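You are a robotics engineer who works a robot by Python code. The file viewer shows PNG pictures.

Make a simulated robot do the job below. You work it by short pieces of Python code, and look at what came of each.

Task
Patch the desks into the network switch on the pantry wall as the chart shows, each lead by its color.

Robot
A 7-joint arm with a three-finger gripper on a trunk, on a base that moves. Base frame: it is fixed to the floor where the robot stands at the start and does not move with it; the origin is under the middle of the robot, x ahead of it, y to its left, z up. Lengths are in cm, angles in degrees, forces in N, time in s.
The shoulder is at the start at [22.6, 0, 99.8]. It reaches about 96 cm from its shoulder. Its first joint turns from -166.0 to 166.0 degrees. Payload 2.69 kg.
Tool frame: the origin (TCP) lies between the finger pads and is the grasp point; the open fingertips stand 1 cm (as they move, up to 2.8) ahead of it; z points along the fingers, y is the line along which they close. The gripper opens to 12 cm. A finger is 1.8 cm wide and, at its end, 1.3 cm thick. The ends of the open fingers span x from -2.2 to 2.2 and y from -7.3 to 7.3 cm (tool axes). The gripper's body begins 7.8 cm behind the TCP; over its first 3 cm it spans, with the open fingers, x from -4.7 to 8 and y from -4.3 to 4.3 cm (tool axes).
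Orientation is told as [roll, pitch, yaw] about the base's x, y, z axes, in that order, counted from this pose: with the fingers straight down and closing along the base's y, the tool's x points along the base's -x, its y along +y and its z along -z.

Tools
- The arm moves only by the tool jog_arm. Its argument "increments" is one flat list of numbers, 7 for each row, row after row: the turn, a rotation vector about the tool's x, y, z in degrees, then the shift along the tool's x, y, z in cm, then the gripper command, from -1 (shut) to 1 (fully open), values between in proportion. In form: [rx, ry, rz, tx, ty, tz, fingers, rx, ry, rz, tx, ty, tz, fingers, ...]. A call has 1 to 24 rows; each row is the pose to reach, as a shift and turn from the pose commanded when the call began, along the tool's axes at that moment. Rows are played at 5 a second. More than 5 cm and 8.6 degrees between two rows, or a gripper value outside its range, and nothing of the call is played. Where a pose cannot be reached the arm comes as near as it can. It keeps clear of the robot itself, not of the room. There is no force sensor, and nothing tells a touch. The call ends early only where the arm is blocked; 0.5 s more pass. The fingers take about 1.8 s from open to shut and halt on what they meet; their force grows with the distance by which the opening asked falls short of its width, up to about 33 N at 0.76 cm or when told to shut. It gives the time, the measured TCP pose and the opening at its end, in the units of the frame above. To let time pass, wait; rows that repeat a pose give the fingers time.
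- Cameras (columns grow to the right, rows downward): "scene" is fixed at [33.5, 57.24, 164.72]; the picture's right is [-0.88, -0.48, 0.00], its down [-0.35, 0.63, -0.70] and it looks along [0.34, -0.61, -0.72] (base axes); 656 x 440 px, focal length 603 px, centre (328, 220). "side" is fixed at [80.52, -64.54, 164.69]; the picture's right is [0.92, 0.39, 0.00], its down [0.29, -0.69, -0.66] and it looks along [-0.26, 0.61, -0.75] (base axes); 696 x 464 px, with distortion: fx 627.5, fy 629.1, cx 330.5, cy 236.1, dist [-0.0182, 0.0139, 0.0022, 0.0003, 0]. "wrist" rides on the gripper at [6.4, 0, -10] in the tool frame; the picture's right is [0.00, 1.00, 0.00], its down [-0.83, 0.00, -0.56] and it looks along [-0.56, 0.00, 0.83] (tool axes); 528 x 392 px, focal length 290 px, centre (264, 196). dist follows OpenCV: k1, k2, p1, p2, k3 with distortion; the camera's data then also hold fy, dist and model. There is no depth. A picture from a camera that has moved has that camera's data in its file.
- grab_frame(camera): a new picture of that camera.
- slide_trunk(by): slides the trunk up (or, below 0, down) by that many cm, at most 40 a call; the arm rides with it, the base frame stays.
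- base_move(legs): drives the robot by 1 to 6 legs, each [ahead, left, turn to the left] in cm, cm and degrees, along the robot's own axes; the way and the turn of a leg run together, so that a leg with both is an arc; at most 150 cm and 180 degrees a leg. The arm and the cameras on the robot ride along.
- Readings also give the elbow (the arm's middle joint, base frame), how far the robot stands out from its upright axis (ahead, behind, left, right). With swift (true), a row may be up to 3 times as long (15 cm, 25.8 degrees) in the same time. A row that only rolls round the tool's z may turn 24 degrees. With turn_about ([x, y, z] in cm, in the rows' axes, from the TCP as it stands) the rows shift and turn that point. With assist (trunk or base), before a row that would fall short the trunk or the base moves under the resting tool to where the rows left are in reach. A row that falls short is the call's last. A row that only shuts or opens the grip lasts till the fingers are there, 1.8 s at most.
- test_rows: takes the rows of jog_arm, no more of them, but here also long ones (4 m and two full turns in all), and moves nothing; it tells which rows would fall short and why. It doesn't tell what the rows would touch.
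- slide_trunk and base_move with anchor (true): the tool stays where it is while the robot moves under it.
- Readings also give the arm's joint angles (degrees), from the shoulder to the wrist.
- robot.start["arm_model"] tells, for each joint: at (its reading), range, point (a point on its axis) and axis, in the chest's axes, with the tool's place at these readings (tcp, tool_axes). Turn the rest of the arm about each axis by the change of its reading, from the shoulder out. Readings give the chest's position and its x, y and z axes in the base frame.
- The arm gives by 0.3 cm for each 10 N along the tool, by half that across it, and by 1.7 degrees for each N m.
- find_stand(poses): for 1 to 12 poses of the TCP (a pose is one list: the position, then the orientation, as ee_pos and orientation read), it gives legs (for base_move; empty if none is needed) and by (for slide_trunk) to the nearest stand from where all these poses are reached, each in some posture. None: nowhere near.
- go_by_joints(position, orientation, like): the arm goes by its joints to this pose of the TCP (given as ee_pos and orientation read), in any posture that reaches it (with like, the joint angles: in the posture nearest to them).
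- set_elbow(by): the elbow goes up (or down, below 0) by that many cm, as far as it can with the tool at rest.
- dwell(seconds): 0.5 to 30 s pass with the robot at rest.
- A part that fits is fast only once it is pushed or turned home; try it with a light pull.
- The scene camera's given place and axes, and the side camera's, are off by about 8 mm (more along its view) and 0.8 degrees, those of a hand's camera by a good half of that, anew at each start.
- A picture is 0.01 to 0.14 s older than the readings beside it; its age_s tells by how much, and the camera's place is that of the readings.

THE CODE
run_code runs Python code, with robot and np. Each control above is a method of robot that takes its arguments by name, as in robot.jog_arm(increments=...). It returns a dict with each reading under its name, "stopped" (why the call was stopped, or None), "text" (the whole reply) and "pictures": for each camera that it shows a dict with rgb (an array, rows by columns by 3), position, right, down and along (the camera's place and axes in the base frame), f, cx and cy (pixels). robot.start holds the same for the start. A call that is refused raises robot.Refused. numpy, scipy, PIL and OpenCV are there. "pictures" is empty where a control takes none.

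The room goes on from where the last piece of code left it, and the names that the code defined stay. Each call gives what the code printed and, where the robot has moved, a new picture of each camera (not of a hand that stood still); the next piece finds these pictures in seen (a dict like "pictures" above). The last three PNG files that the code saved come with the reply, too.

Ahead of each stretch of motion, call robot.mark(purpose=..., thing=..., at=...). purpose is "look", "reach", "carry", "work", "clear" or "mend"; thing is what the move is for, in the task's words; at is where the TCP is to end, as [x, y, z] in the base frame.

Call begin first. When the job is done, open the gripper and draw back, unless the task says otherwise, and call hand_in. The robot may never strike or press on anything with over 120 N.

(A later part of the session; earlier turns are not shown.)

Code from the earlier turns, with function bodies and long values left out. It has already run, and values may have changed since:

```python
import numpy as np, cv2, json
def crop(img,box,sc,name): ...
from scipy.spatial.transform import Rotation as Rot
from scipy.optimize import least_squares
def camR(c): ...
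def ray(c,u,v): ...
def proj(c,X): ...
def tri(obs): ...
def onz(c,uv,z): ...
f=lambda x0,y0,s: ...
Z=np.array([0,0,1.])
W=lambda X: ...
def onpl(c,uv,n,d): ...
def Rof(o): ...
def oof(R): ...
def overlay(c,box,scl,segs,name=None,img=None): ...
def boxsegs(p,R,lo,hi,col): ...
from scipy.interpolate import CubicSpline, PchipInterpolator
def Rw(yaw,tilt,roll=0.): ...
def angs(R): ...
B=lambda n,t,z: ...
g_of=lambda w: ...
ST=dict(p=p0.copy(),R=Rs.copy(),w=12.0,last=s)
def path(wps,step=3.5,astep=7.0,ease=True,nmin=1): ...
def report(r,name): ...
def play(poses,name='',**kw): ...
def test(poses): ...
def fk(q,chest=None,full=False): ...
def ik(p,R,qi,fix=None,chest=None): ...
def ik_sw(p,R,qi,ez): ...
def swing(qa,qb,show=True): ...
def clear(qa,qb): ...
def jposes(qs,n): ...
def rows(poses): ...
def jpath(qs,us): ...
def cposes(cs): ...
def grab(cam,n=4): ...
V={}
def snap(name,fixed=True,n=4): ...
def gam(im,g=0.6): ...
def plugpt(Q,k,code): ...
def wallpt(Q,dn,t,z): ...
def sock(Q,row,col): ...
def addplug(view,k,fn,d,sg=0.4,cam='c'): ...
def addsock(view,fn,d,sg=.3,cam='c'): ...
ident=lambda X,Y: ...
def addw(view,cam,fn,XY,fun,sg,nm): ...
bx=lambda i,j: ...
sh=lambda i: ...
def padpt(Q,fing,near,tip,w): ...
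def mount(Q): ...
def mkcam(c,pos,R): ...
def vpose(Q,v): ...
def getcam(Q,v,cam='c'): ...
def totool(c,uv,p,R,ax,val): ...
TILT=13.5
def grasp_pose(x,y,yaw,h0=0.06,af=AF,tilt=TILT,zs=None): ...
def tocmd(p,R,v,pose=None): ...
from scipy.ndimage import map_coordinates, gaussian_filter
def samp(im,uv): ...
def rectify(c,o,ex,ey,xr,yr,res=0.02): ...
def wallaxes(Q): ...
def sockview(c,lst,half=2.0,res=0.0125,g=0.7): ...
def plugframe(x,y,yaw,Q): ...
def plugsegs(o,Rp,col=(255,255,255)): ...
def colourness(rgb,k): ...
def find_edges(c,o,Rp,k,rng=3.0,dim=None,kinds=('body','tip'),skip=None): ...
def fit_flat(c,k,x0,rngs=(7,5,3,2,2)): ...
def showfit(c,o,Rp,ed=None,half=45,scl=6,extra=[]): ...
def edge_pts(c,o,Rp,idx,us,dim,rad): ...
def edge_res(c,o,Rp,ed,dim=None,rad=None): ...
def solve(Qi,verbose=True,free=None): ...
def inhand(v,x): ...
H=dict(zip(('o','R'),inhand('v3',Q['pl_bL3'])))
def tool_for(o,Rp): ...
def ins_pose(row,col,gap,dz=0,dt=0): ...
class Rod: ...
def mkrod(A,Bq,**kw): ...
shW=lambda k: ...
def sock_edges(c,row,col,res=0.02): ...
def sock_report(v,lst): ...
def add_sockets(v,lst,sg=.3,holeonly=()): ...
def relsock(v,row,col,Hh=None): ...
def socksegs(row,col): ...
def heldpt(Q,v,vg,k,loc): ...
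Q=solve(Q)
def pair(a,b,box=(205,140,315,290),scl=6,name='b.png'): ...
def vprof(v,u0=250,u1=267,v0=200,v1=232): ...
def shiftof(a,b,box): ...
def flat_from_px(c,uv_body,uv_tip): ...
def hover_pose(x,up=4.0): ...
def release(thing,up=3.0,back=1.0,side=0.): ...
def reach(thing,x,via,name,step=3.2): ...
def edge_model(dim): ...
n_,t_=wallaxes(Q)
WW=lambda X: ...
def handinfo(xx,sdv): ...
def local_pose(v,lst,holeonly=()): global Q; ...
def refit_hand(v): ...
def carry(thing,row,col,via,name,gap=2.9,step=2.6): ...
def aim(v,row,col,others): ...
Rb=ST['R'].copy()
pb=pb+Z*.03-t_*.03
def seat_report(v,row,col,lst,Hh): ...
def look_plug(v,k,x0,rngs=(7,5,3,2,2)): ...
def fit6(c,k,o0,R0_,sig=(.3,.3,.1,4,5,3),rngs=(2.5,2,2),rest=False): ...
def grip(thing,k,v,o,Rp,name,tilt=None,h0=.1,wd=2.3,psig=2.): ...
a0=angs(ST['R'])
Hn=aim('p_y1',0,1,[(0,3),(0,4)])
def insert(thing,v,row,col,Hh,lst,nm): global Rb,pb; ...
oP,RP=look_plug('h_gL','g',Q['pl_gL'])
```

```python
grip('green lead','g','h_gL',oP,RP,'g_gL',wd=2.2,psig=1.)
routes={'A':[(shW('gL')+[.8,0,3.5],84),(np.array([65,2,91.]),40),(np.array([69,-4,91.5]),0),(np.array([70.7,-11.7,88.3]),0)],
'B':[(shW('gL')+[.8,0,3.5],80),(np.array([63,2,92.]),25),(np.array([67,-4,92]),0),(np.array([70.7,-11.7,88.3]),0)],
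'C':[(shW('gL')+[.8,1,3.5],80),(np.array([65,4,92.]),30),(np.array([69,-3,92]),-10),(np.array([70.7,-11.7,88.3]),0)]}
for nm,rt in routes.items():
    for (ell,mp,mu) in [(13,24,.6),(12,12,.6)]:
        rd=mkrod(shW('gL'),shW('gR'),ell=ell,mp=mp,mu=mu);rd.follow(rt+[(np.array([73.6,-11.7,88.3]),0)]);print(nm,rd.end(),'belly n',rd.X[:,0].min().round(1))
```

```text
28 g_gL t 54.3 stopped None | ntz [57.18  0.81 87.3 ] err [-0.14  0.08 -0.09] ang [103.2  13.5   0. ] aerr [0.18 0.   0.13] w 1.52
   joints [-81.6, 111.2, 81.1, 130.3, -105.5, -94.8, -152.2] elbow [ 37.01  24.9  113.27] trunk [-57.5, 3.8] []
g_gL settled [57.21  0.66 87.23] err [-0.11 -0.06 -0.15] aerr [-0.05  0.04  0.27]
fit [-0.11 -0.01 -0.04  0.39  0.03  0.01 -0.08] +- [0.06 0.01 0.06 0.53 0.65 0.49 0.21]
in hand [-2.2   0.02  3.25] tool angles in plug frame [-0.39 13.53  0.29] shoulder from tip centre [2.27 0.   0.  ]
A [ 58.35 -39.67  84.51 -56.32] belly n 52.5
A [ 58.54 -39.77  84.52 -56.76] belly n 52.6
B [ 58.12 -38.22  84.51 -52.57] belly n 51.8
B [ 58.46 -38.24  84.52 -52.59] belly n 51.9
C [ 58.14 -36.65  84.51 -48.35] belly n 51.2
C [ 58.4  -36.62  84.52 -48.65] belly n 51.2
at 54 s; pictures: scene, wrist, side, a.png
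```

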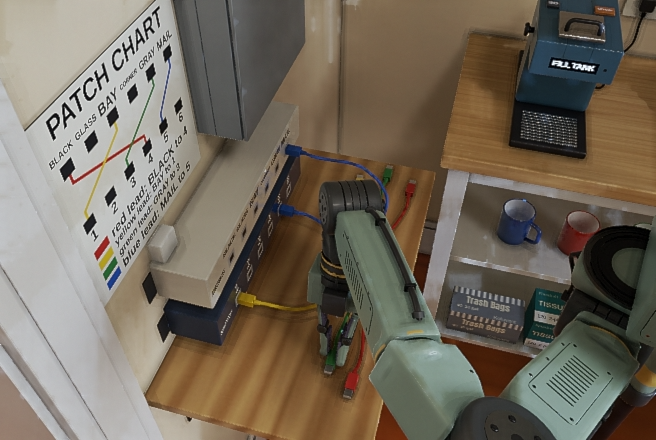

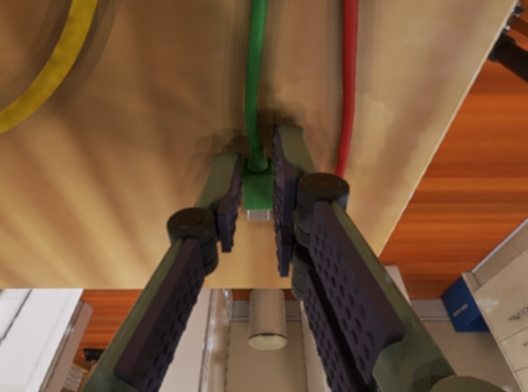

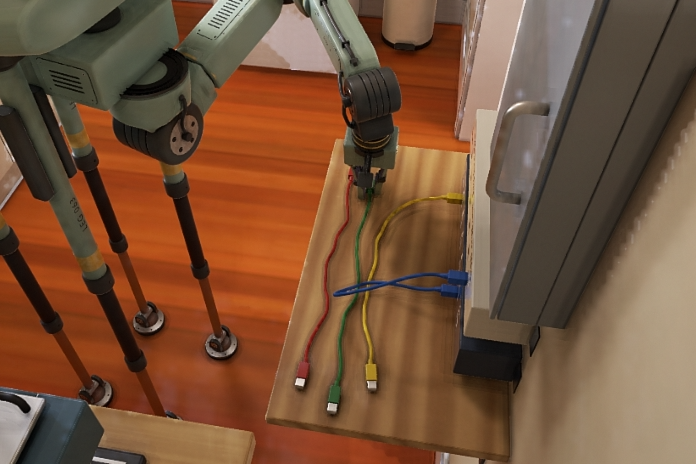

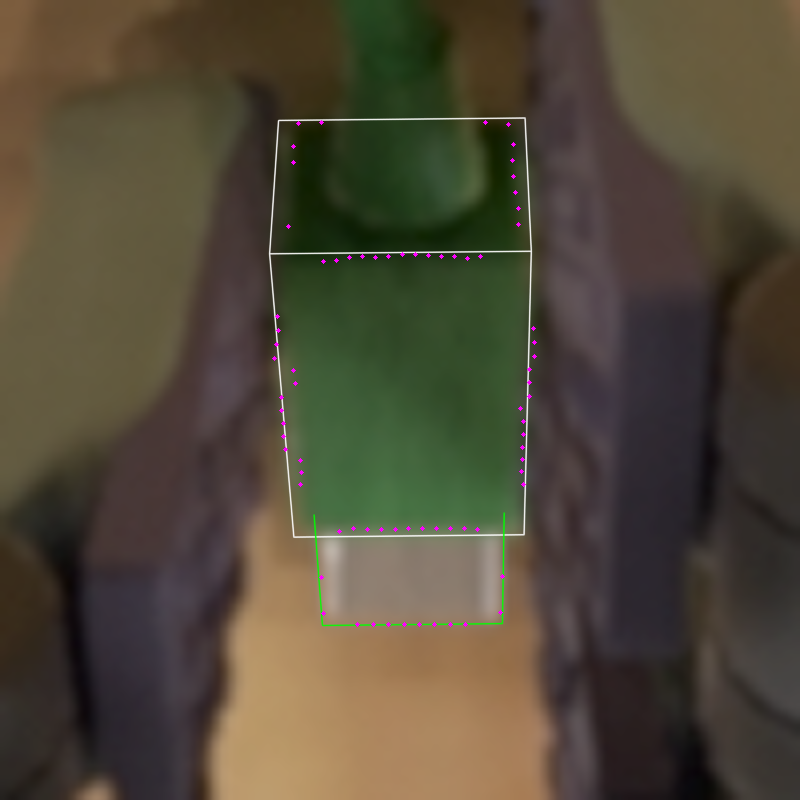

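```python
H['R']=Rw(0.,13.5,.3).T
a0=angs(ST['R'])
carry('green lead',0,3,[(ST['p']+Z*3.2+n_*.8,a0+[-9,0,0],0),(B(62.3,-0.3,93.8),(52,TILT,0),0),(B(65.8,-5.5,93.7),(17,TILT,0),0)],'p_g3')
Hn=aim('p_g3',0,3,[(0,2),(0,4),(0,6)])
```

```text
17 rows
29 p_g3 t 58.2 stopped None | ntz [ 67.83 -11.68  90.83] err [-0.13  0.13 -0.16] ang [13.07 13.8   0.29] aerr [ 0.14  0.3  -0.01] w 1.52
   joints [-63.4, 101.5, 75.1, 118.3, -94.3, -92.9, -69.6] elbow [ 46.9   20.23 108.28] trunk [-57.5, 3.8] []
p_g3 settled [ 67.77 -11.75  90.89] err [-0.19  0.05 -0.09] aerr [0.17 0.12 0.14]
skip p_g3 (0, 2) [-0.65  0.57 -0.43  0.7 ]
skip p_g3 (0, 4) [-0.69  0.24 -0.38  0.36]
skip p_g3 (0, 6) [-0.12  0.66 -0.59  0.32]
sockets ['s03'] pose corr [ 0.05  0.    0.07  0.   -0.02 -0.  ] res [-0.01  0.13]
change in hand [ 0.01  0.02 -0.02 -0.39  0.95  0.06 -0.22]
tip rel socket (grasp fit) [-1.87  0.07 -0.01] [ 0.17 -0.14  0.14]
tip rel socket (refit)     [-1.86  0.07 -0.07] [-0.22  0.81  0.2 ]
at 58 s; pictures: scene, wrist, side, a.png, b.png
```

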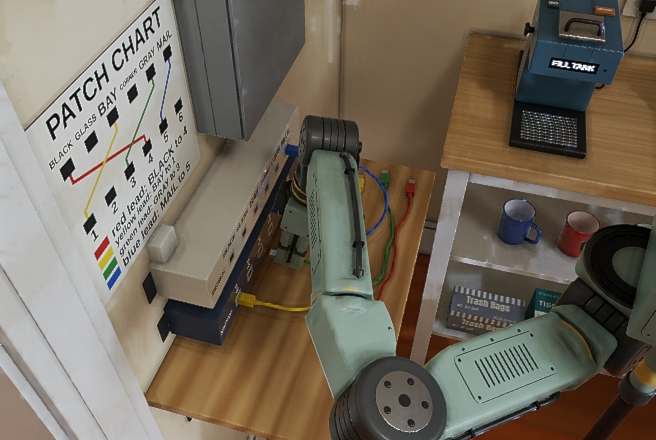

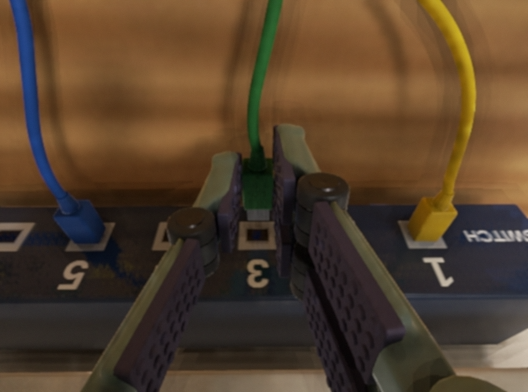

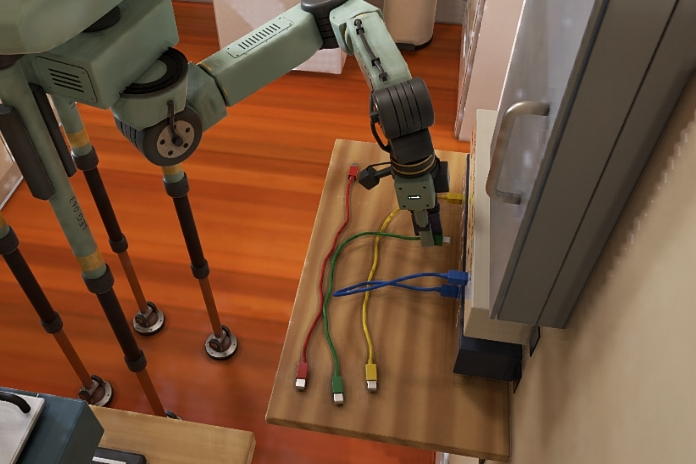

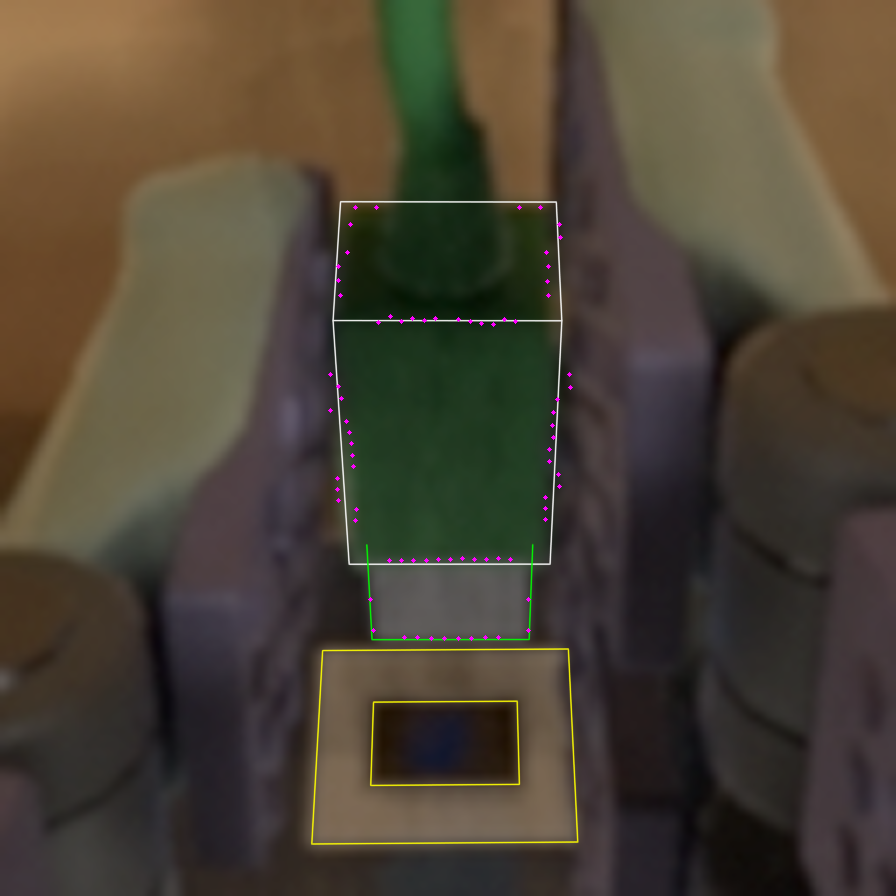

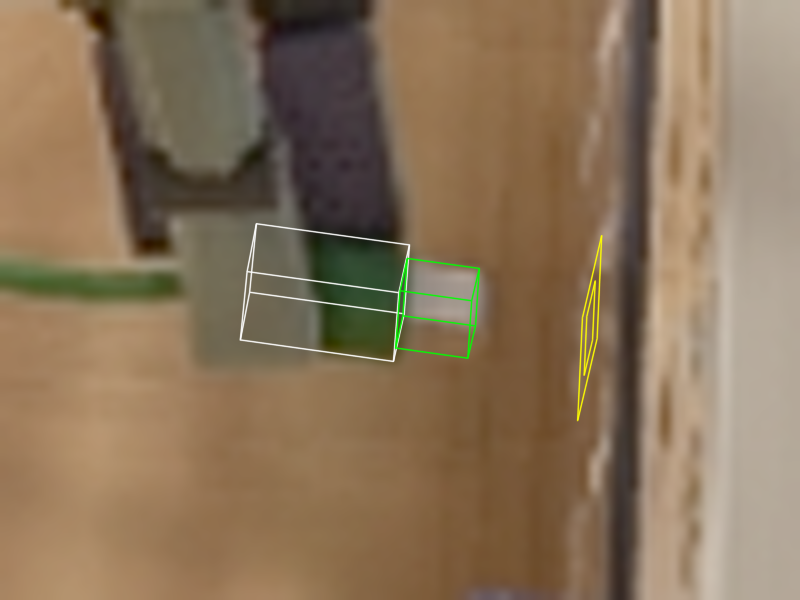

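```python
insert('green lead','p_g3',0,3,Hn,[(0,4)],'g3')
```

```text
e [-1.86  0.07 -0.04] offset [-0.14  0.05 -0.02]
30 press g3 t 59.9 stopped None | ntz [ 70.7  -11.66  91.02] err [-0.66  0.18 -0.01] ang [13.33 13.    0.58] aerr [ 0.41 -0.5   0.28] w 1.52
   joints [-60.6, 102.2, 76.5, 111.7, -94.3, -92.9, -65.8] elbow [ 48.2   19.15 108.12] trunk [-57.5, 3.8] []
f_g3 settled [ 70.69 -11.69  91.23] err [-0.67  0.14  0.2 ] aerr [ 0.25 -0.56  0.3 ]
sockets ['s04'] pose corr [-0.02 -0.08 -0.   -0.01  0.   -0.02] res [-0.1  -0.03]
f_g3 tip rel socket [0.95 0.03 0.14] [-0.15  1.51  0.34]
at 60 s; pictures: scene, wrist, side, b.png
```

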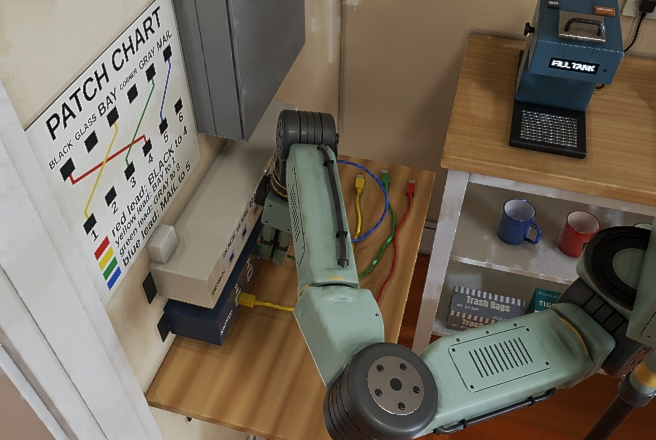

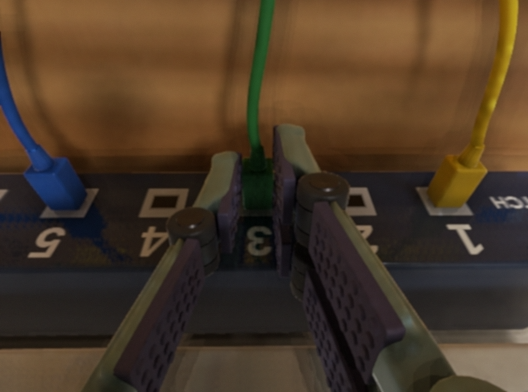

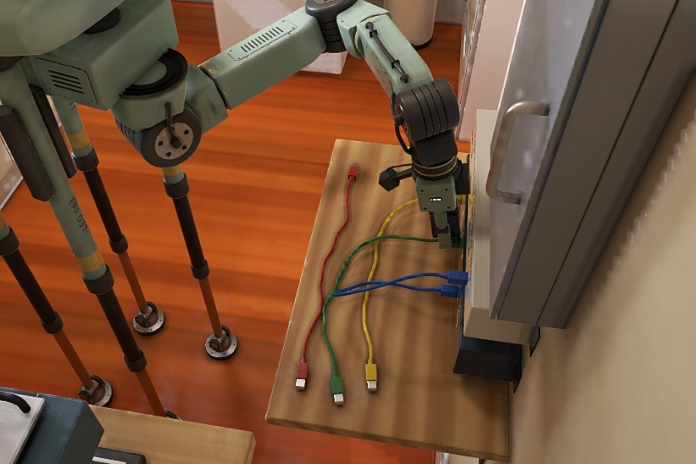

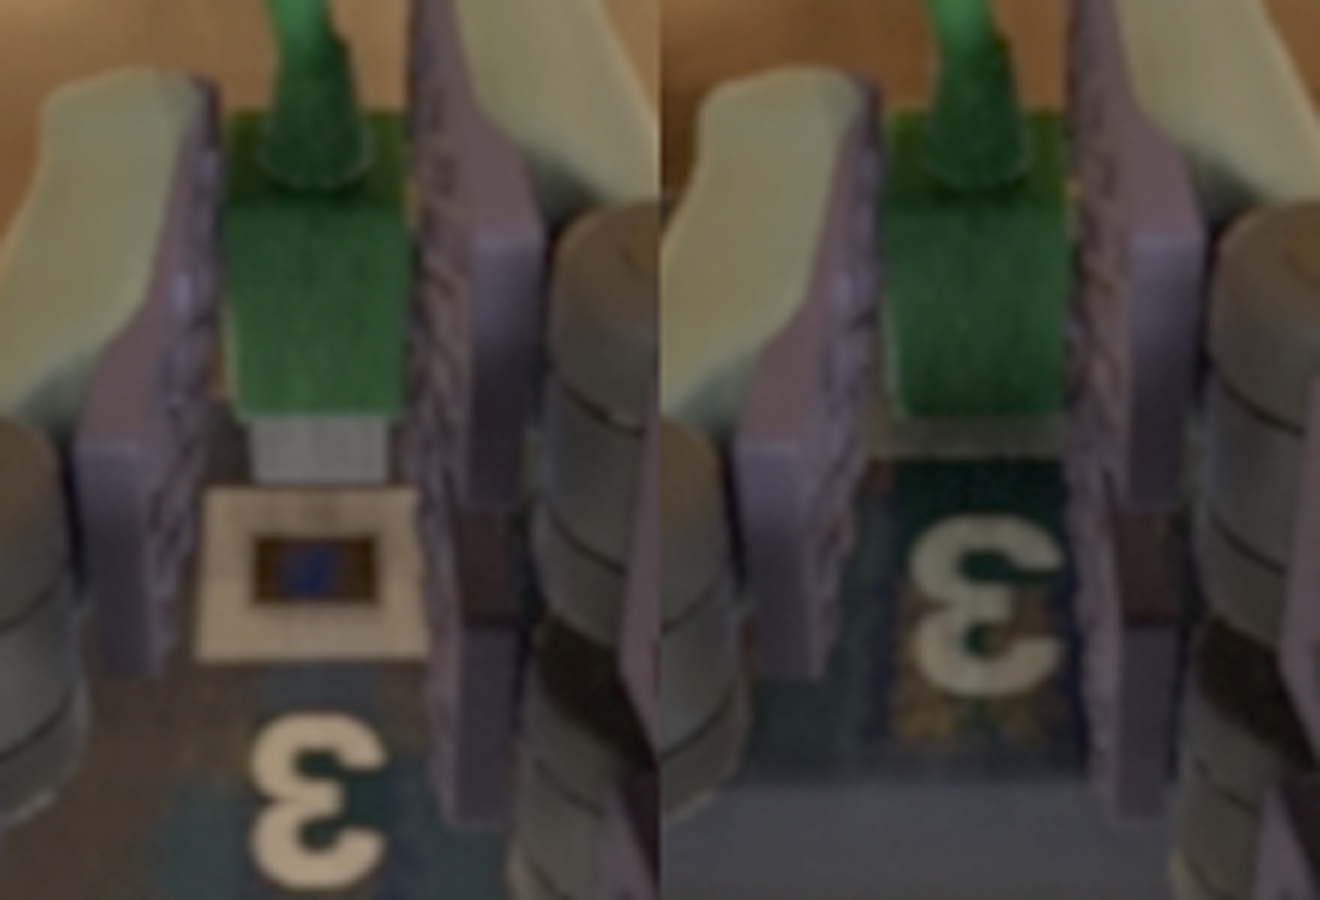

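```python
def pull(nm,a=1.1,b=.76):
    play([(pb+n_*x,Rb,0) for x in(a,b)],'pull '+nm);snap('u_'+nm);Q['d_u_'+nm]=np.zeros(6)
    print('face shift',shiftof('f_'+nm,'u_'+nm,(244,226,274,264)),'plug shift',shiftof('f_'+nm,'u_'+nm,(248,165,270,205)))
    print(vprof('f_'+nm,v0=200,v1=232),vprof('u_'+nm,v0=200,v1=232));pair('f_'+nm,'u_'+nm)
pull('g3')
crop(V['u_g3']['side']['rgb'],(280,150,480,430),4,'a.png')
crop(V['u_g3']['scene']['rgb'],(310,140,440,330),6,'c.png')
```

```text
31 pull g3 t 60.7 stopped None | ntz [ 70.61 -11.82  90.95] err [ 0.04  0.02 -0.08] ang [13.37 14.    0.29] aerr [ 0.44  0.5  -0.01] w 1.52
   joints [-61.2, 102.0, 76.2, 113.1, -93.4, -92.4, -66.6] elbow [ 47.85  19.31 107.98] trunk [-57.5, 3.8] []
u_g3 settled [ 70.68 -11.93  91.11] err [ 0.11 -0.09  0.08] aerr [0.33 0.55 0.08]
face shift [-0.13  0.9 ] plug shift [ 0.09 -0.05]
[(np.float64(216.18), np.float64(16.4)), (np.float64(226.5), np.float64(30.0))] [(np.float64(217.06), np.float64(14.7)), (np.float64(227.18), np.float64(28.3))]
at 61 s; pictures: scene, wrist, side, b.png, a.png, c.png
```

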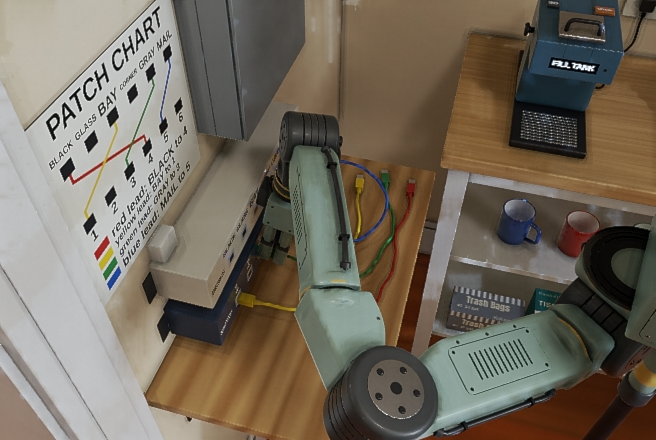

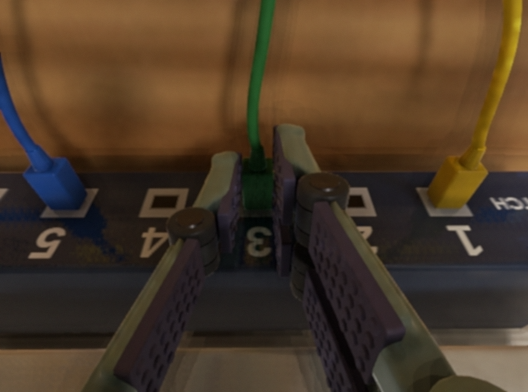

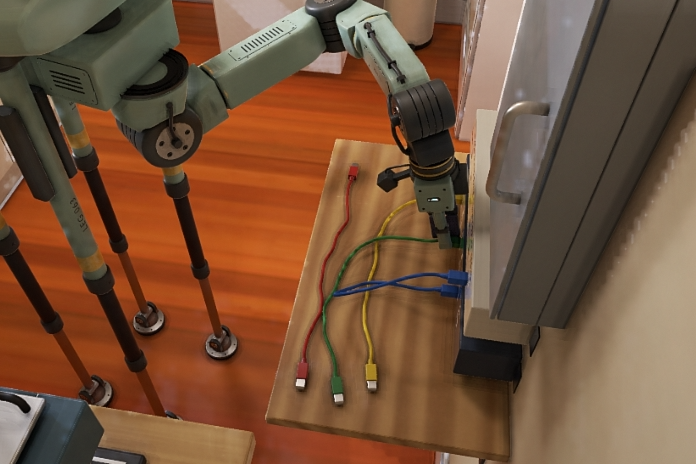

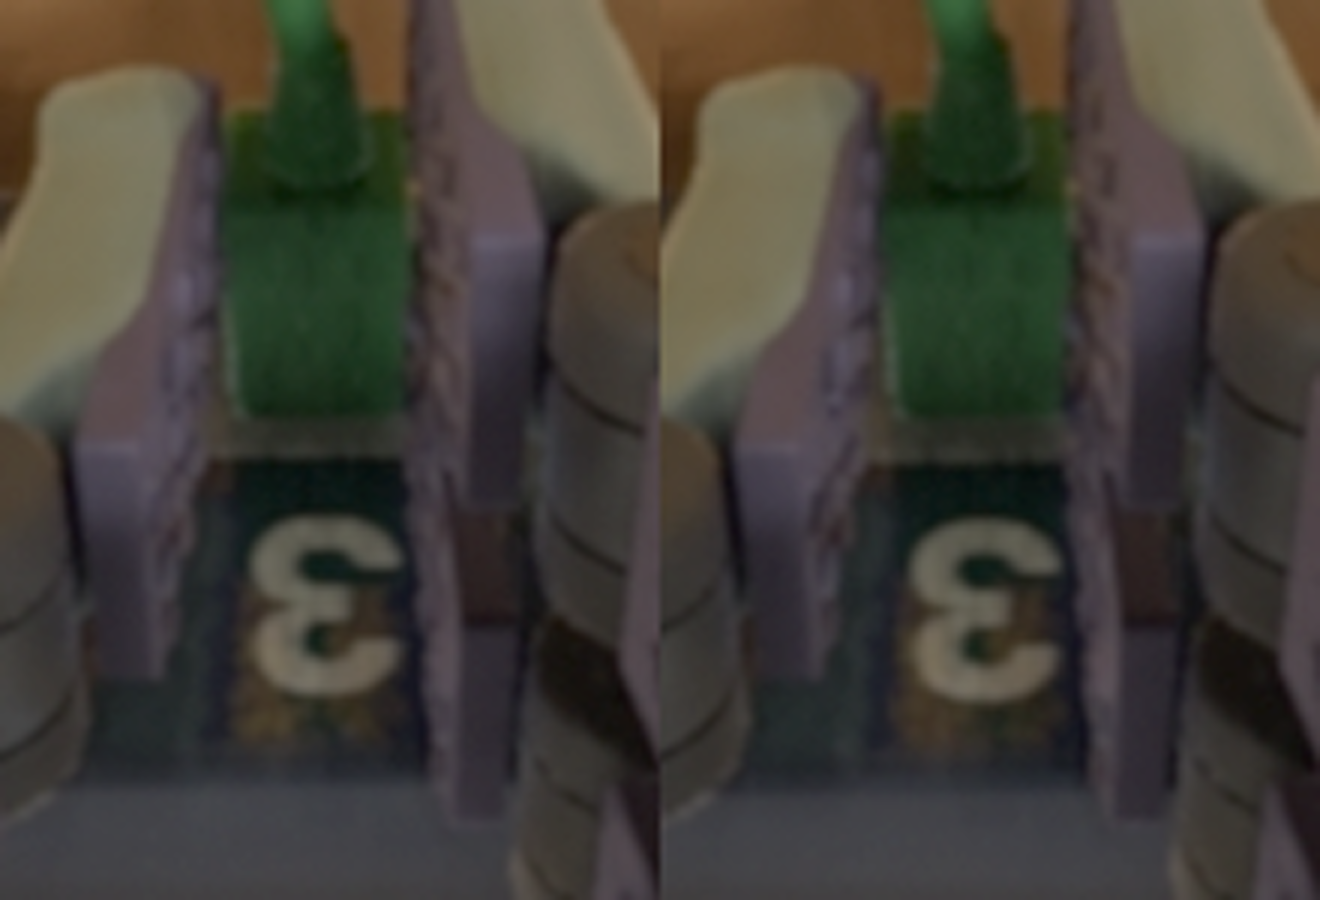

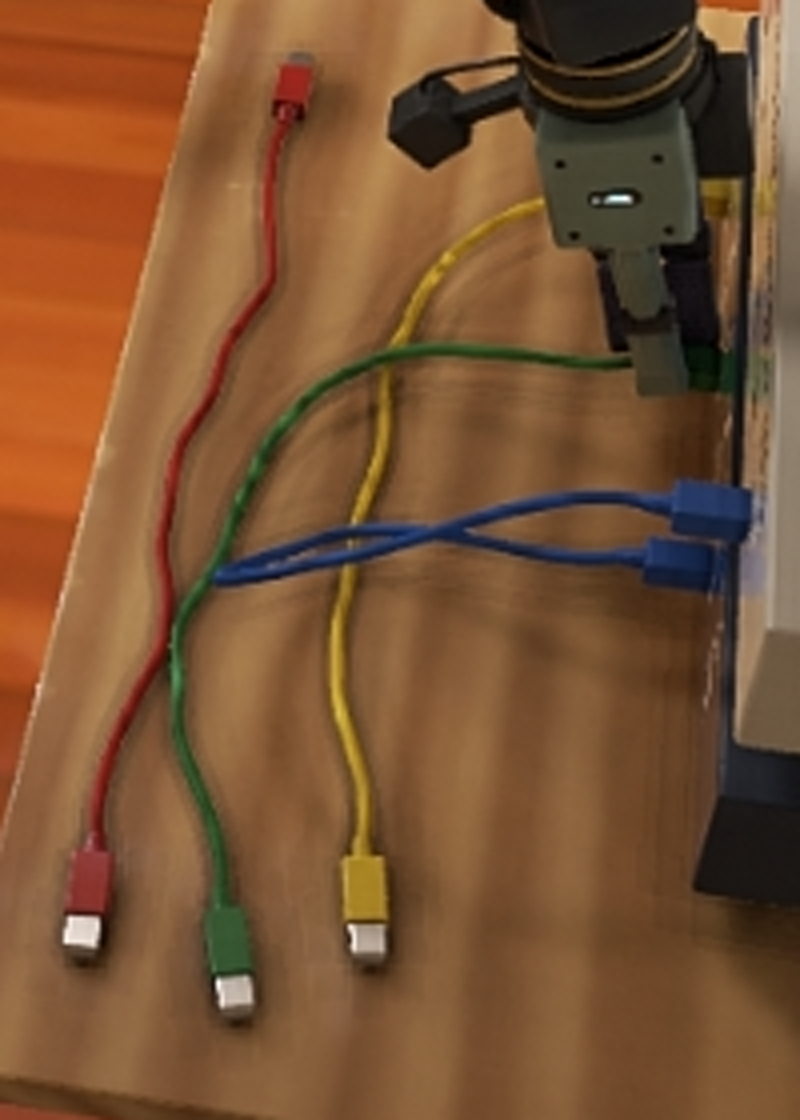

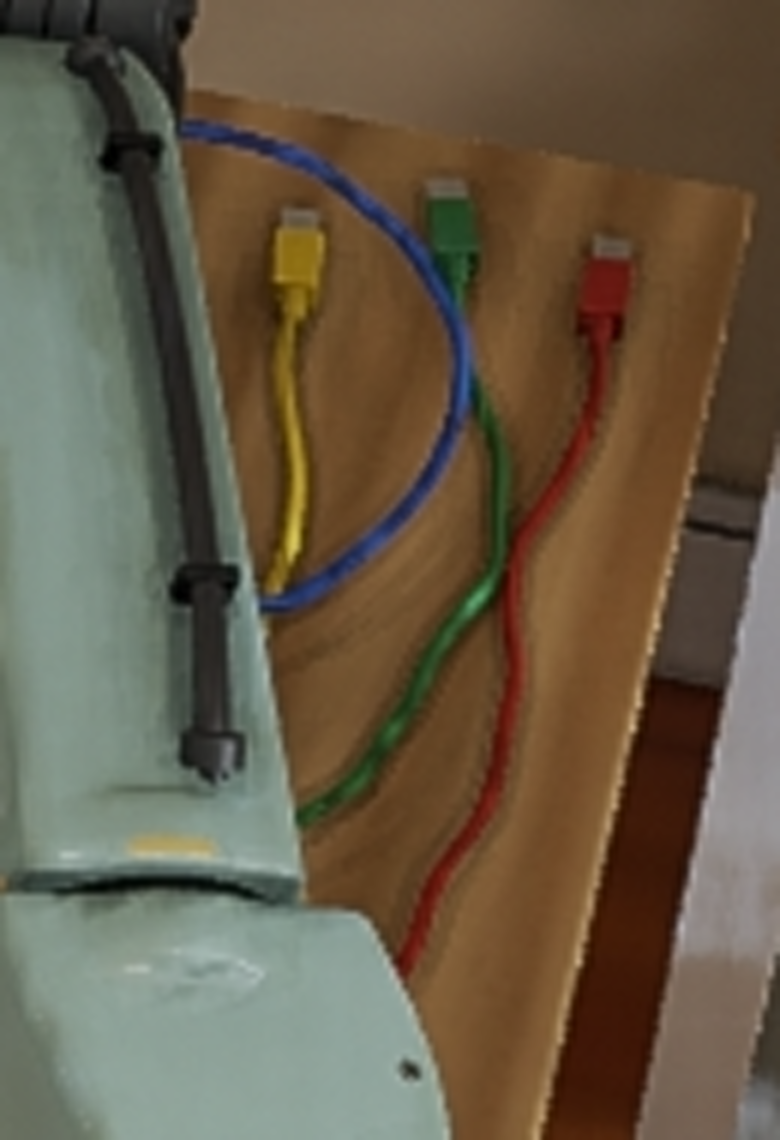

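```python
def cable_mask(c,k,box,thr):
    m=colourness(c['rgb'].astype(float),k)>thr;M=np.zeros_like(m);x0,y0_,x1,y1=box;M[y0_:y1,x0:x1]=m[y0_:y1,x0:x1];return M
from scipy.ndimage import distance_transform_edt
def fit_loop(cams,k,A,Bq,init,thr,boxes,L=39.5):
    Ds=[distance_transform_edt(~cable_mask(c,k,bx_,thr)) for c,bx_ in zip(cams,boxes)]
    def curve(x):
        C=np.vstack([A,A-n_*3,x.reshape(-1,3),Bq-n_*3,Bq]);u=np.r_[0,np.cumsum(np.linalg.norm(np.diff(C,axis=0),axis=1))]
        return CubicSpline(u/u[-1],C)(np.linspace(0,1,41))
    def rs(x):
        C=curve(x);r=[]
        for c,D in zip(cams,Ds):
            uv=proj(c,C);r.append(map_coordinates(D,[uv[:,1]-.5,uv[:,0]-.5],order=1,mode='nearest'))
        return np.concatenate(r+[np.diff(C,2,axis=0).ravel()*2])
    o=least_squares(rs,np.array(init).ravel(),loss='cauchy',f_scale=3);return curve(o.x)
cs=getcam(Q,'h_gL','side');cc=getcam(Q,'h_yL','scene')
tip=tri([(cs,(334,294)),(cc,(386,200))]);print(W(tip[0]),tip[1])
Cb=fit_loop([cs,cc],'b',sock(Q,0,5)-n_*2.5,sock(Q,1,6)-n_*2.5,[B(62,-21.5,87.5),B(57,-23.5,88.5),tip[0],B(58,-27,95.5),B(63,-27,97.5)],.1,[(320,260,450,305),(295,145,395,250)])
print(np.array([W(x) for x in Cb[::3]]),np.linalg.norm(np.diff(Cb,axis=0),axis=1).sum())
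overlay(cs,(310,250,480,320),6,[(Cb,(255,255,255))],'a.png');overlay(cc,(270,135,420,260),6,[(Cb,(255,255,255))],'b.png')
cs=getcam(Q,'u_g3','side')
XR={}
for k,uv in dict(rR=((302.5,369),(300.5,383)),gR=((337.3,383),(338.8,398)),yR=((371.3,371),(372,385))).items():
    XR[k]=fit_flat(cs,k[0],flat_from_px(cs,*uv),(2,2,2))[0];print(k,W(np.r_[XR[k][:2],0]),XR[k][2])
```

```text
[ 55.8  -27.1   90.77] [0.16, 0.16]
[[ 71.37 -21.77  88.35]
 [ 68.44 -21.78  88.32]
 [ 65.69 -22.48  89.07]
 [ 62.09 -22.31  88.31]
 [ 58.63 -22.09  86.98]
 [ 56.67 -23.08  86.61]
 [ 56.29 -25.42  88.21]
 [ 55.89 -27.12  90.74]
 [ 56.74 -28.16  93.05]
 [ 59.09 -28.61  94.73]
 [ 62.11 -28.48  96.  ]
 [ 64.97 -27.81  97.1 ]
 [ 67.6  -27.01  97.93]
 [ 70.39 -26.69  98.18]] 40.624596473526516
rR [ 52.93 -38.43   0.  ] -74.41167517105686
gR [ 58.51 -39.72   0.  ] -60.974681692907325
yR [ 62.85 -36.88   0.  ] -67.03807084250815
at 61 s; pictures: a.png, b.png
```

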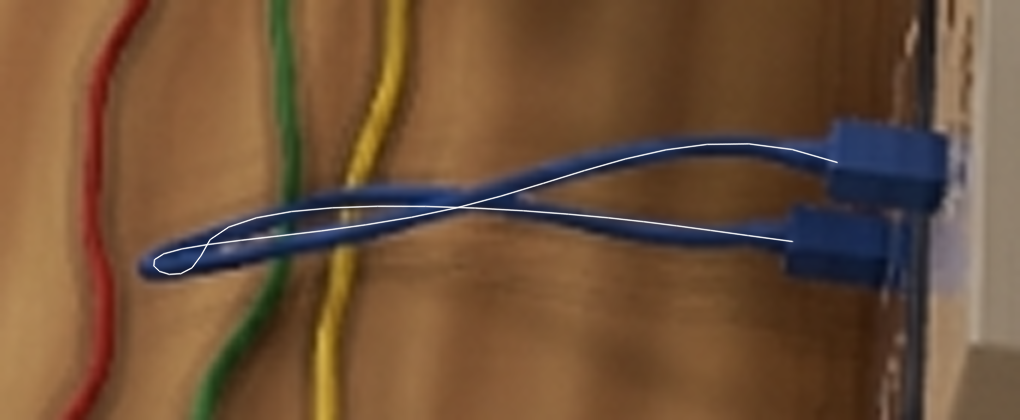

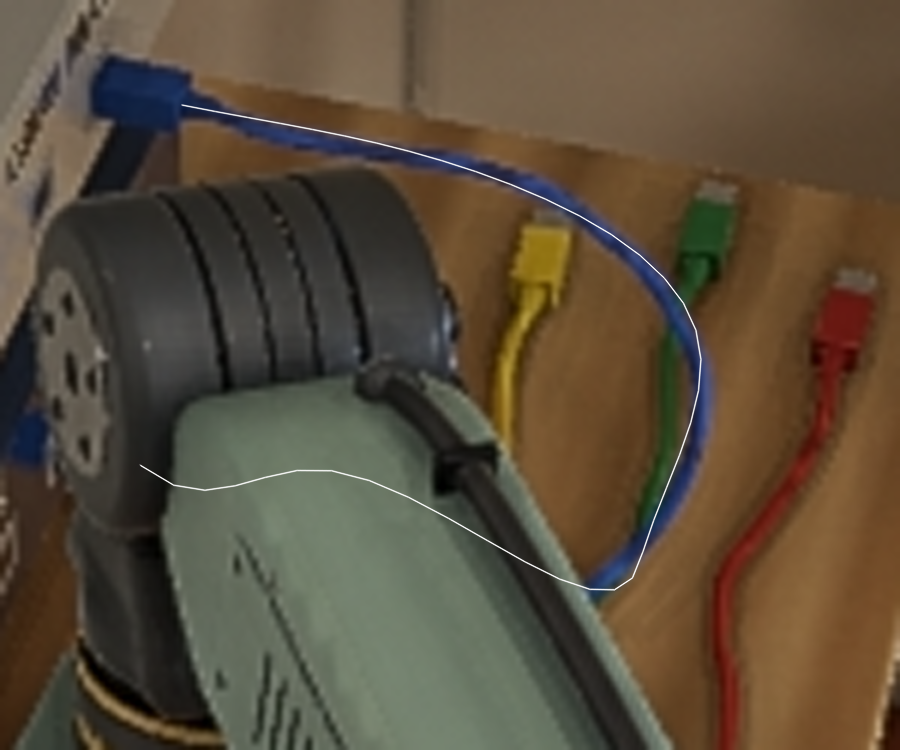

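```python
LOOPS={'blue':Cb}
def clearance(ps,held=False,show=False,p_start=None):
    seq_=[(ST['p'],ST['R'],ST['w']) if p_start is None else p_start]+list(ps);best={}
    for i,((pa,Ra,wa),(pb_,Rb2,wb)) in enumerate(zip(seq_[:-1],seq_[1:])):
        for u in(.5,1):
            p=pa+(pb_-pa)*u;R=Ra@Rot.from_rotvec(Rot.from_matrix(Ra.T@Rb2).as_rotvec()*u).as_matrix();w=max(wb,1.5)/2+1.5
            bxs={'fing':((-2.2,-w,-7.8),(2.2,w,2.8)),'body':((-2.5,-4.3,-14),(2.5,4.3,-7.8)),'blk':((-4.7,-1.6,-12.5),(-2.5,1.6,-8.8)),'cam':((5,-1.5,-12.5),(8.3,1.5,-8.8)),'brk':((2.5,-.5,-14),(6,.5,-11))}
            if held: bxs['plug']=((-3.7,-.8,2.2),(0,.8,4.0))
            for ln,C in LOOPS.items():
                q=(C-p)@R
                for nm,(lo,hi) in bxs.items():
                    d=np.linalg.norm(np.maximum(0,np.maximum(np.array(lo)-q,q-np.array(hi))),axis=1).min()-.3
                    if d<best.get(ln,(9e9,))[0]: best[ln]=(round(float(d),1),nm,i)
    return best
def plan(via,end,w,step=3.2,astep=7.5,start=None):
    keep=dict(ST)
    if start: ST['p'],ST['R'],ST['w']=start
    ps=path(via+[(end[0],angs(end[1]),w)],step=step,astep=astep);cl=clearance(ps,held=(w==0));ST.update(keep);return ps,cl
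st=(ST['p']-n_+Z*2.8,ST['R'],3.0)
via_r=[(B(61,-15,96.5),(-8,TILT,0),3.0),(B(53.5,-26,97),(-48,TILT,0),3.0)]
ps,cl=plan(via_r,hover_pose(XR['rR']),3.0,start=st);print(len(ps),cl)
gp_=hover_pose(XR['rR'],0);print('at grasp',clearance([(gp_[0],gp_[1],2.3)],p_start=(*hover_pose(XR['rR']),3)))
A_=np.r_[W(np.r_[XR['rR'][:2],0])[:2],84.55]
routes={'over':[(A_+[0,1,5],-85),(np.array([54,-33,95.]),-65),(np.array([57,-24,97]),-35),(np.array([64,-18,93]),-10),(np.array([70.7,-16.8,88.3]),0)],
'over2':[(A_+[0,1,5],-85),(np.array([54,-33,95.]),-75),(np.array([57,-24,98]),-55),(np.array([65,-18,95]),-25),(np.array([70.7,-16.8,88.3]),0)],
'around':[(A_+[0,1,3],-85),(np.array([52,-28,89.]),-60),(np.array([57,-19,90]),-20),(np.array([70.7,-16.8,88.3]),0)]}
for nm,rt in routes.items():
    for (ell,mp,mu) in [(13,24,.6),(15,24,1.),(12,12,.6)]:
        rd=mkrod(A_,shW('rL'),ell=ell,mp=mp,mu=mu);mn=[]
        for wp in rt+[(np.array([73.6,-16.8,88.3]),0)]: rd.follow([wp]);mn.append(rd.X[:,0].min().round(1))
        print(nm,rd.end(),'belly n',np.array(mn))
```

```text
14 {'blue': (0.4, 'fing', 10)}
at grasp {'blue': (2.5, 'body', 0)}
over [54.68  9.69 84.51 61.09] belly n [52.5 50.  45.7 46.6 48.6 50.3]
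over [54.95  8.69 84.51 57.33] belly n [52.4 49.5 46.1 46.6 48.5 50. ]
over [55.31 10.54 84.52 62.09] belly n [52.5 50.2 46.8 47.5 49.1 50.9]
over2 [54.92 11.62 84.51 65.59] belly n [52.5 51.1 47.3 47.8 49.5 51.3]
over2 [55.17  9.52 84.51 58.75] belly n [52.4 50.5 46.9 48.1 48.9 50.4]
over2 [55.41 12.31 84.52 66.84] belly n [52.5 51.3 48.2 48.9 50.  51.8]
around [54.91 14.44 84.43 76.96] belly n [52.4 46.8 44.4 51.1 53. ]
around [55.31 14.08 84.51 71.74] belly n [52.4 46.6 44.1 51.  52.7]
around [55.67 15.31 84.5  76.75] belly n [52.5 47.5 45.4 51.9 53.6]
at 61 s; pictures: none, as the robot has not moved
```

```python
via_r=[(B(60.5,-15,97),(-10,TILT,0),3.0),(B(52.3,-26.5,97.5),(-52,TILT,0),3.0)]
ps,cl=plan(via_r,hover_pose(XR['rR']),3.0,start=st);print(len(ps),cl)
assert cl['blue'][0]>1.2
release('green lead',up=2.8)
d=reach('red lead',XR['rR'],via_r,'h_rR')
oP,RP=look_plug('h_rR','r',XR['rR'])
```

```text
14 {'blue': (1.2, 'fing', 10)}
Traceback (most recent call last):
  File "code58", line 4, in <module>
    assert cl['blue'][0]>1.2
           ^^^^^^^^^^^^^^^^^
AssertionError
at 61 s; pictures: none, as the robot has not moved
```

```python
via_r=[(B(60.5,-15,97.3),(-10,TILT,0),3.0),(B(52.0,-27.5,98.2),(-55,TILT,0),3.0)]
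ps,cl=plan(via_r,hover_pose(XR['rR']),3.0,start=st);print(len(ps),cl)
assert cl['blue'][0]>=1.2
release('green lead',up=2.8)
d=reach('red lead',XR['rR'],via_r,'h_rR')
oP,RP=look_plug('h_rR','r',XR['rR'])
```

```text
14 {'blue': (1.8, 'fing', 11)}
32 release t 62.2 stopped None | ntz [ 69.33 -11.68  93.75] err [-0.24  0.18 -0.08] ang [13.12 13.6   0.1 ] aerr [ 0.19  0.1  -0.2 ] w 3.02
   joints [-61.9, 103.9, 73.0, 113.3, -97.0, -94.4, -66.7] elbow [ 47.11  19.24 109.22] trunk [-57.5, 3.8] []
14 rows
33 h_rR t 65.4 stopped None | ntz [ 52.8  -35.64  91.15] err [ 0.04 -0.14 -0.17] ang [-74.37  13.5   -0.29] aerr [ 0.04  0.   -0.29] w 3.02
   joints [-33.2, 96.2, 71.0, 120.4, -101.8, -89.8, -15.3] elbow [ 56.62   4.7  105.24] trunk [-57.5, 3.8] []
h_rR settled [ 52.78 -35.67  91.23] err [ 0.01 -0.17 -0.09] aerr [ 0.11  0.04 -0.02]
flat [ 59.92 -26.31 -73.39] moved [ 0.02 -0.04  1.02] 6dof [ 0.02 -0.   -0.02  0.11 -0.93 -0.11 -0.12] +- [0.05 0.02 0.06 0.62 1.   1.9  0.18] ntz [ 52.94 -38.49  84.66] [-73.28  -0.93  -0.11]
at 65 s; pictures: scene, wrist, side, a.png
```

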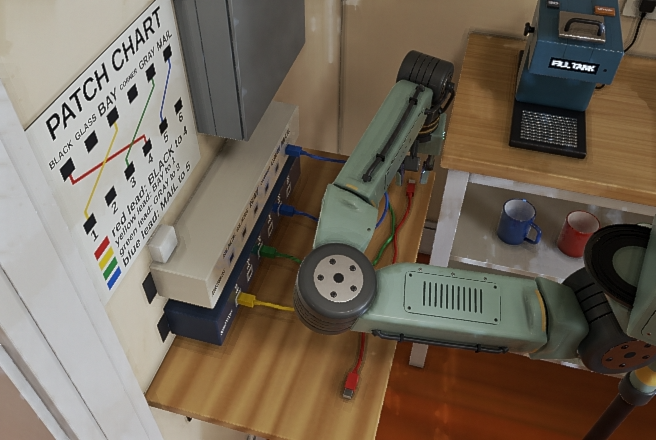

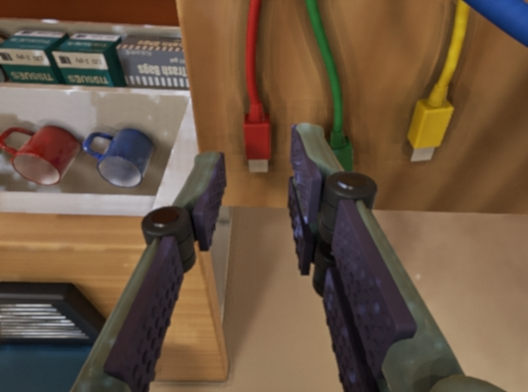

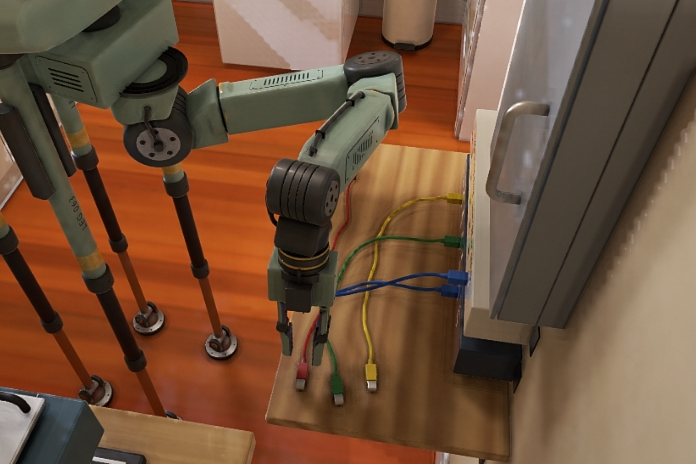

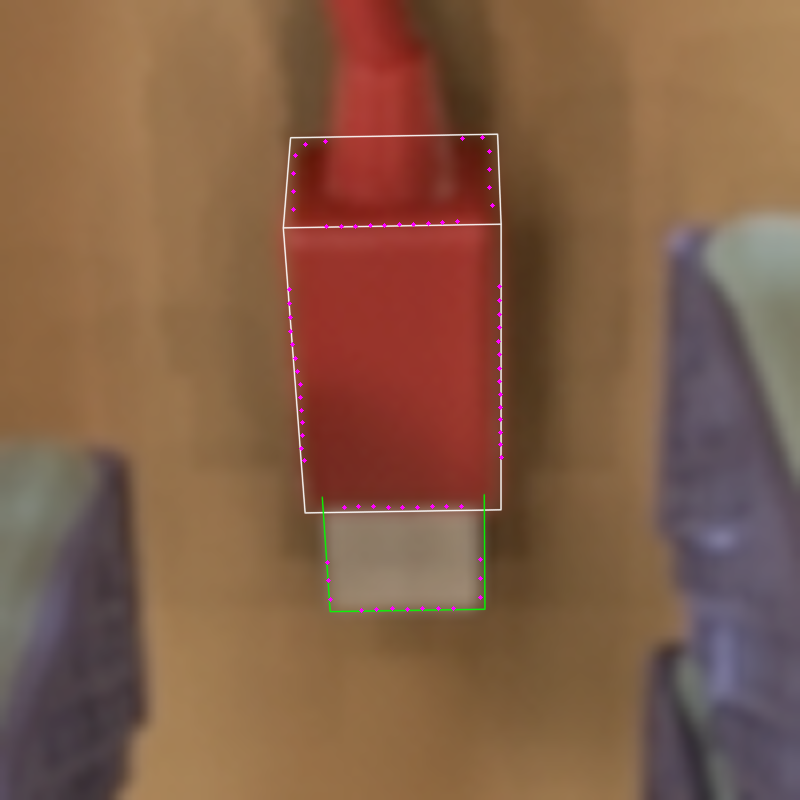

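```python
AF=2.33
x=fit_flat(getcam(Q,'h_rR'),'r',XR['rR'])[0]
grip('red lead','r','h_rR',*plugframe(*x,Q),'g_rR',wd=2.3,psig=1.)
H['R']=Rw(angs(H['R'].T)[0]*.5,(13.5+angs(H['R'].T)[1])/2,.3).T
a0=angs(ST['R'])
def viaplug(n,t,z,yawrel,tilt=None):
    p,R=tool_for(B(n,t,z),Rot.from_euler('z',yawrel+12.3,degrees=True).as_matrix());return (p,angs(R),0)
via=[(ST['p']+Z*4+t_*.5,a0+[2,0,0],0),viaplug(54,-33,96,-66),viaplug(58.5,-23.5,98.5,-33),viaplug(65.5,-17.5,94,-7)]
ps,cl=plan(via,ins_pose(0,4,2.9),0,step=2.8,astep=7);print(len(ps),cl)
for (ell,mp,mu) in [(13,24,.6),(12,12,.6)]:
    rd=mkrod(A_,shW('rL'),ell=ell,mp=mp,mu=mu);mn=[];dm=9
    for p,R,w in ps:
        rd.follow([(W(p+R@H['o']),angs(R)[0]-12.3)]);mn.append(rd.X[:,0].min().round(1));C=np.array([W(x_) for x_ in Cb]);dm=min(dm,np.linalg.norm(rd.X[:,None]-C[None],axis=2).min())
    print(rd.end(),min(mn),'nearest to blue',dm)
```

```text
34 g_rR t 67.3 stopped None | ntz [ 52.61 -35.35  87.36] err [-0.1  -0.01 -0.05] ang [-73.25  13.7   -0.19] aerr [ 0.25  0.24 -0.22] w 1.51
   joints [-34.3, 93.9, 75.6, 123.2, -97.5, -86.7, -16.9] elbow [ 56.48   5.16 103.41] trunk [-57.5, 3.8] []
g_rR settled [ 52.6  -35.3   87.21] err [-0.11  0.04 -0.2 ] aerr [0.11 0.1  0.02]
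fit [-0.15  0.02 -0.07 -0.16  0.1   0.06 -0.41] +- [0.06 0.01 0.06 0.52 0.65 0.48 0.21]
in hand [-2.34  0.04  3.27] tool angles in plug frame [ 0.16 13.6   0.24] shoulder from tip centre [2.4  0.04 0.01]
18 {'blue': (2.2, 'fing', 17)}
[54.75  8.46 84.51 53.07] 46.3 nearest to blue 4.094011803387592
[55.39  8.96 84.52 54.11] 47.5 nearest to blue 4.0705572627519455
at 67 s; pictures: scene, wrist, side, a.png
```

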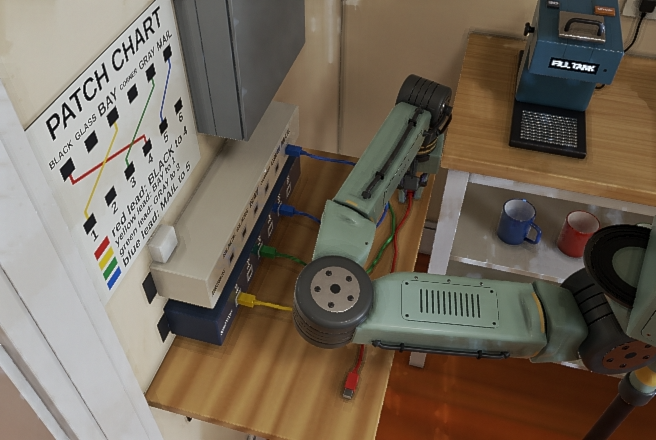

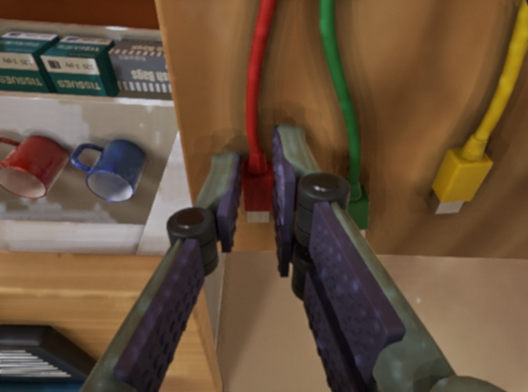

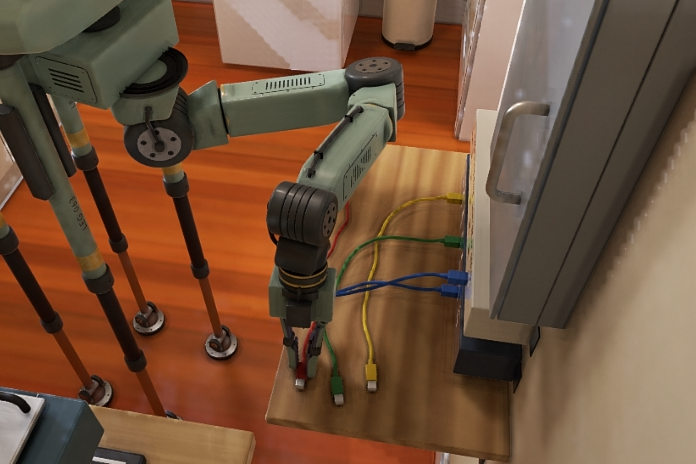

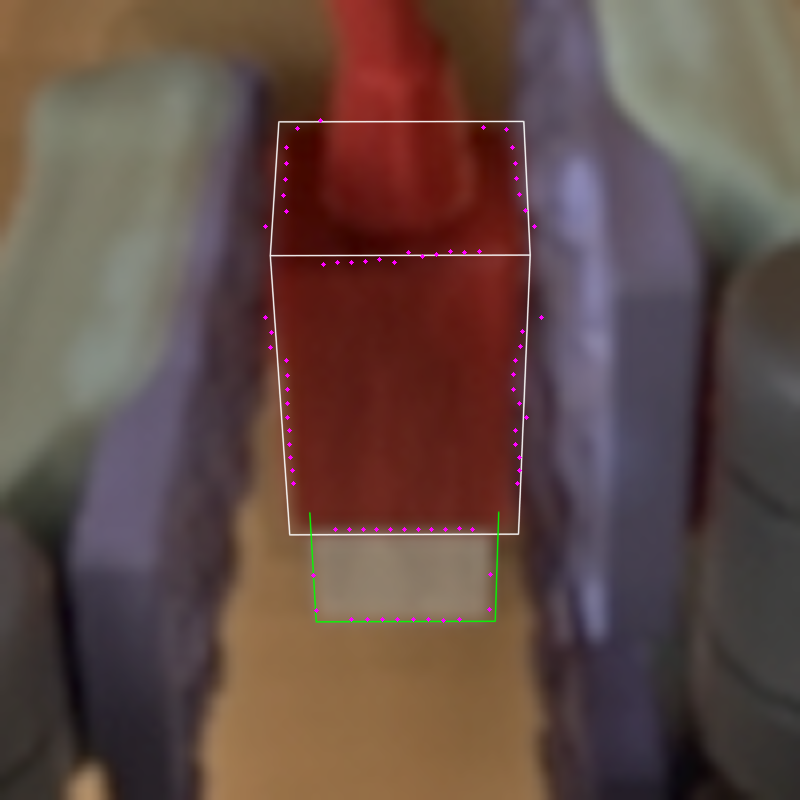

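```python
test(ps)
carry('red lead',0,4,via,'p_r4',step=2.8)
Hn=aim('p_r4',0,4,[(0,6),(0,2)])
```

```text
every row is in reach
18 rows
35 p_r4 t 71.4 stopped None | ntz [ 67.68 -16.72  90.88] err [-0.2   0.12 -0.1 ] ang [12.82 13.6   0.49] aerr [-0.19  0.05  0.19] w 1.51
   joints [-56.4, 106.0, 77.7, 116.0, -96.5, -90.5, -74.3] elbow [ 49.32  17.   110.09] trunk [-57.5, 3.8] []
p_r4 settled [ 67.72 -16.74  90.92] err [-0.15  0.11 -0.06] aerr [-0.2  -0.02  0.37]
sockets ['s04', 's06', 's02'] pose corr [-0.   -0.1   0.08 -0.13 -0.05 -0.05] res [ 0.51  0.3  -0.41  0.04 -0.25 -0.28]
change in hand [ 0.02 -0.01 -0.   -0.21  1.06 -0.03 -0.49]
tip rel socket (grasp fit) [-1.91  0.    0.02] [-0.24  0.    0.23]
tip rel socket (refit)     [-1.89 -0.02 -0.03] [-0.45  1.06  0.19]
at 71 s; pictures: scene, wrist, side, a.png, b.png
```

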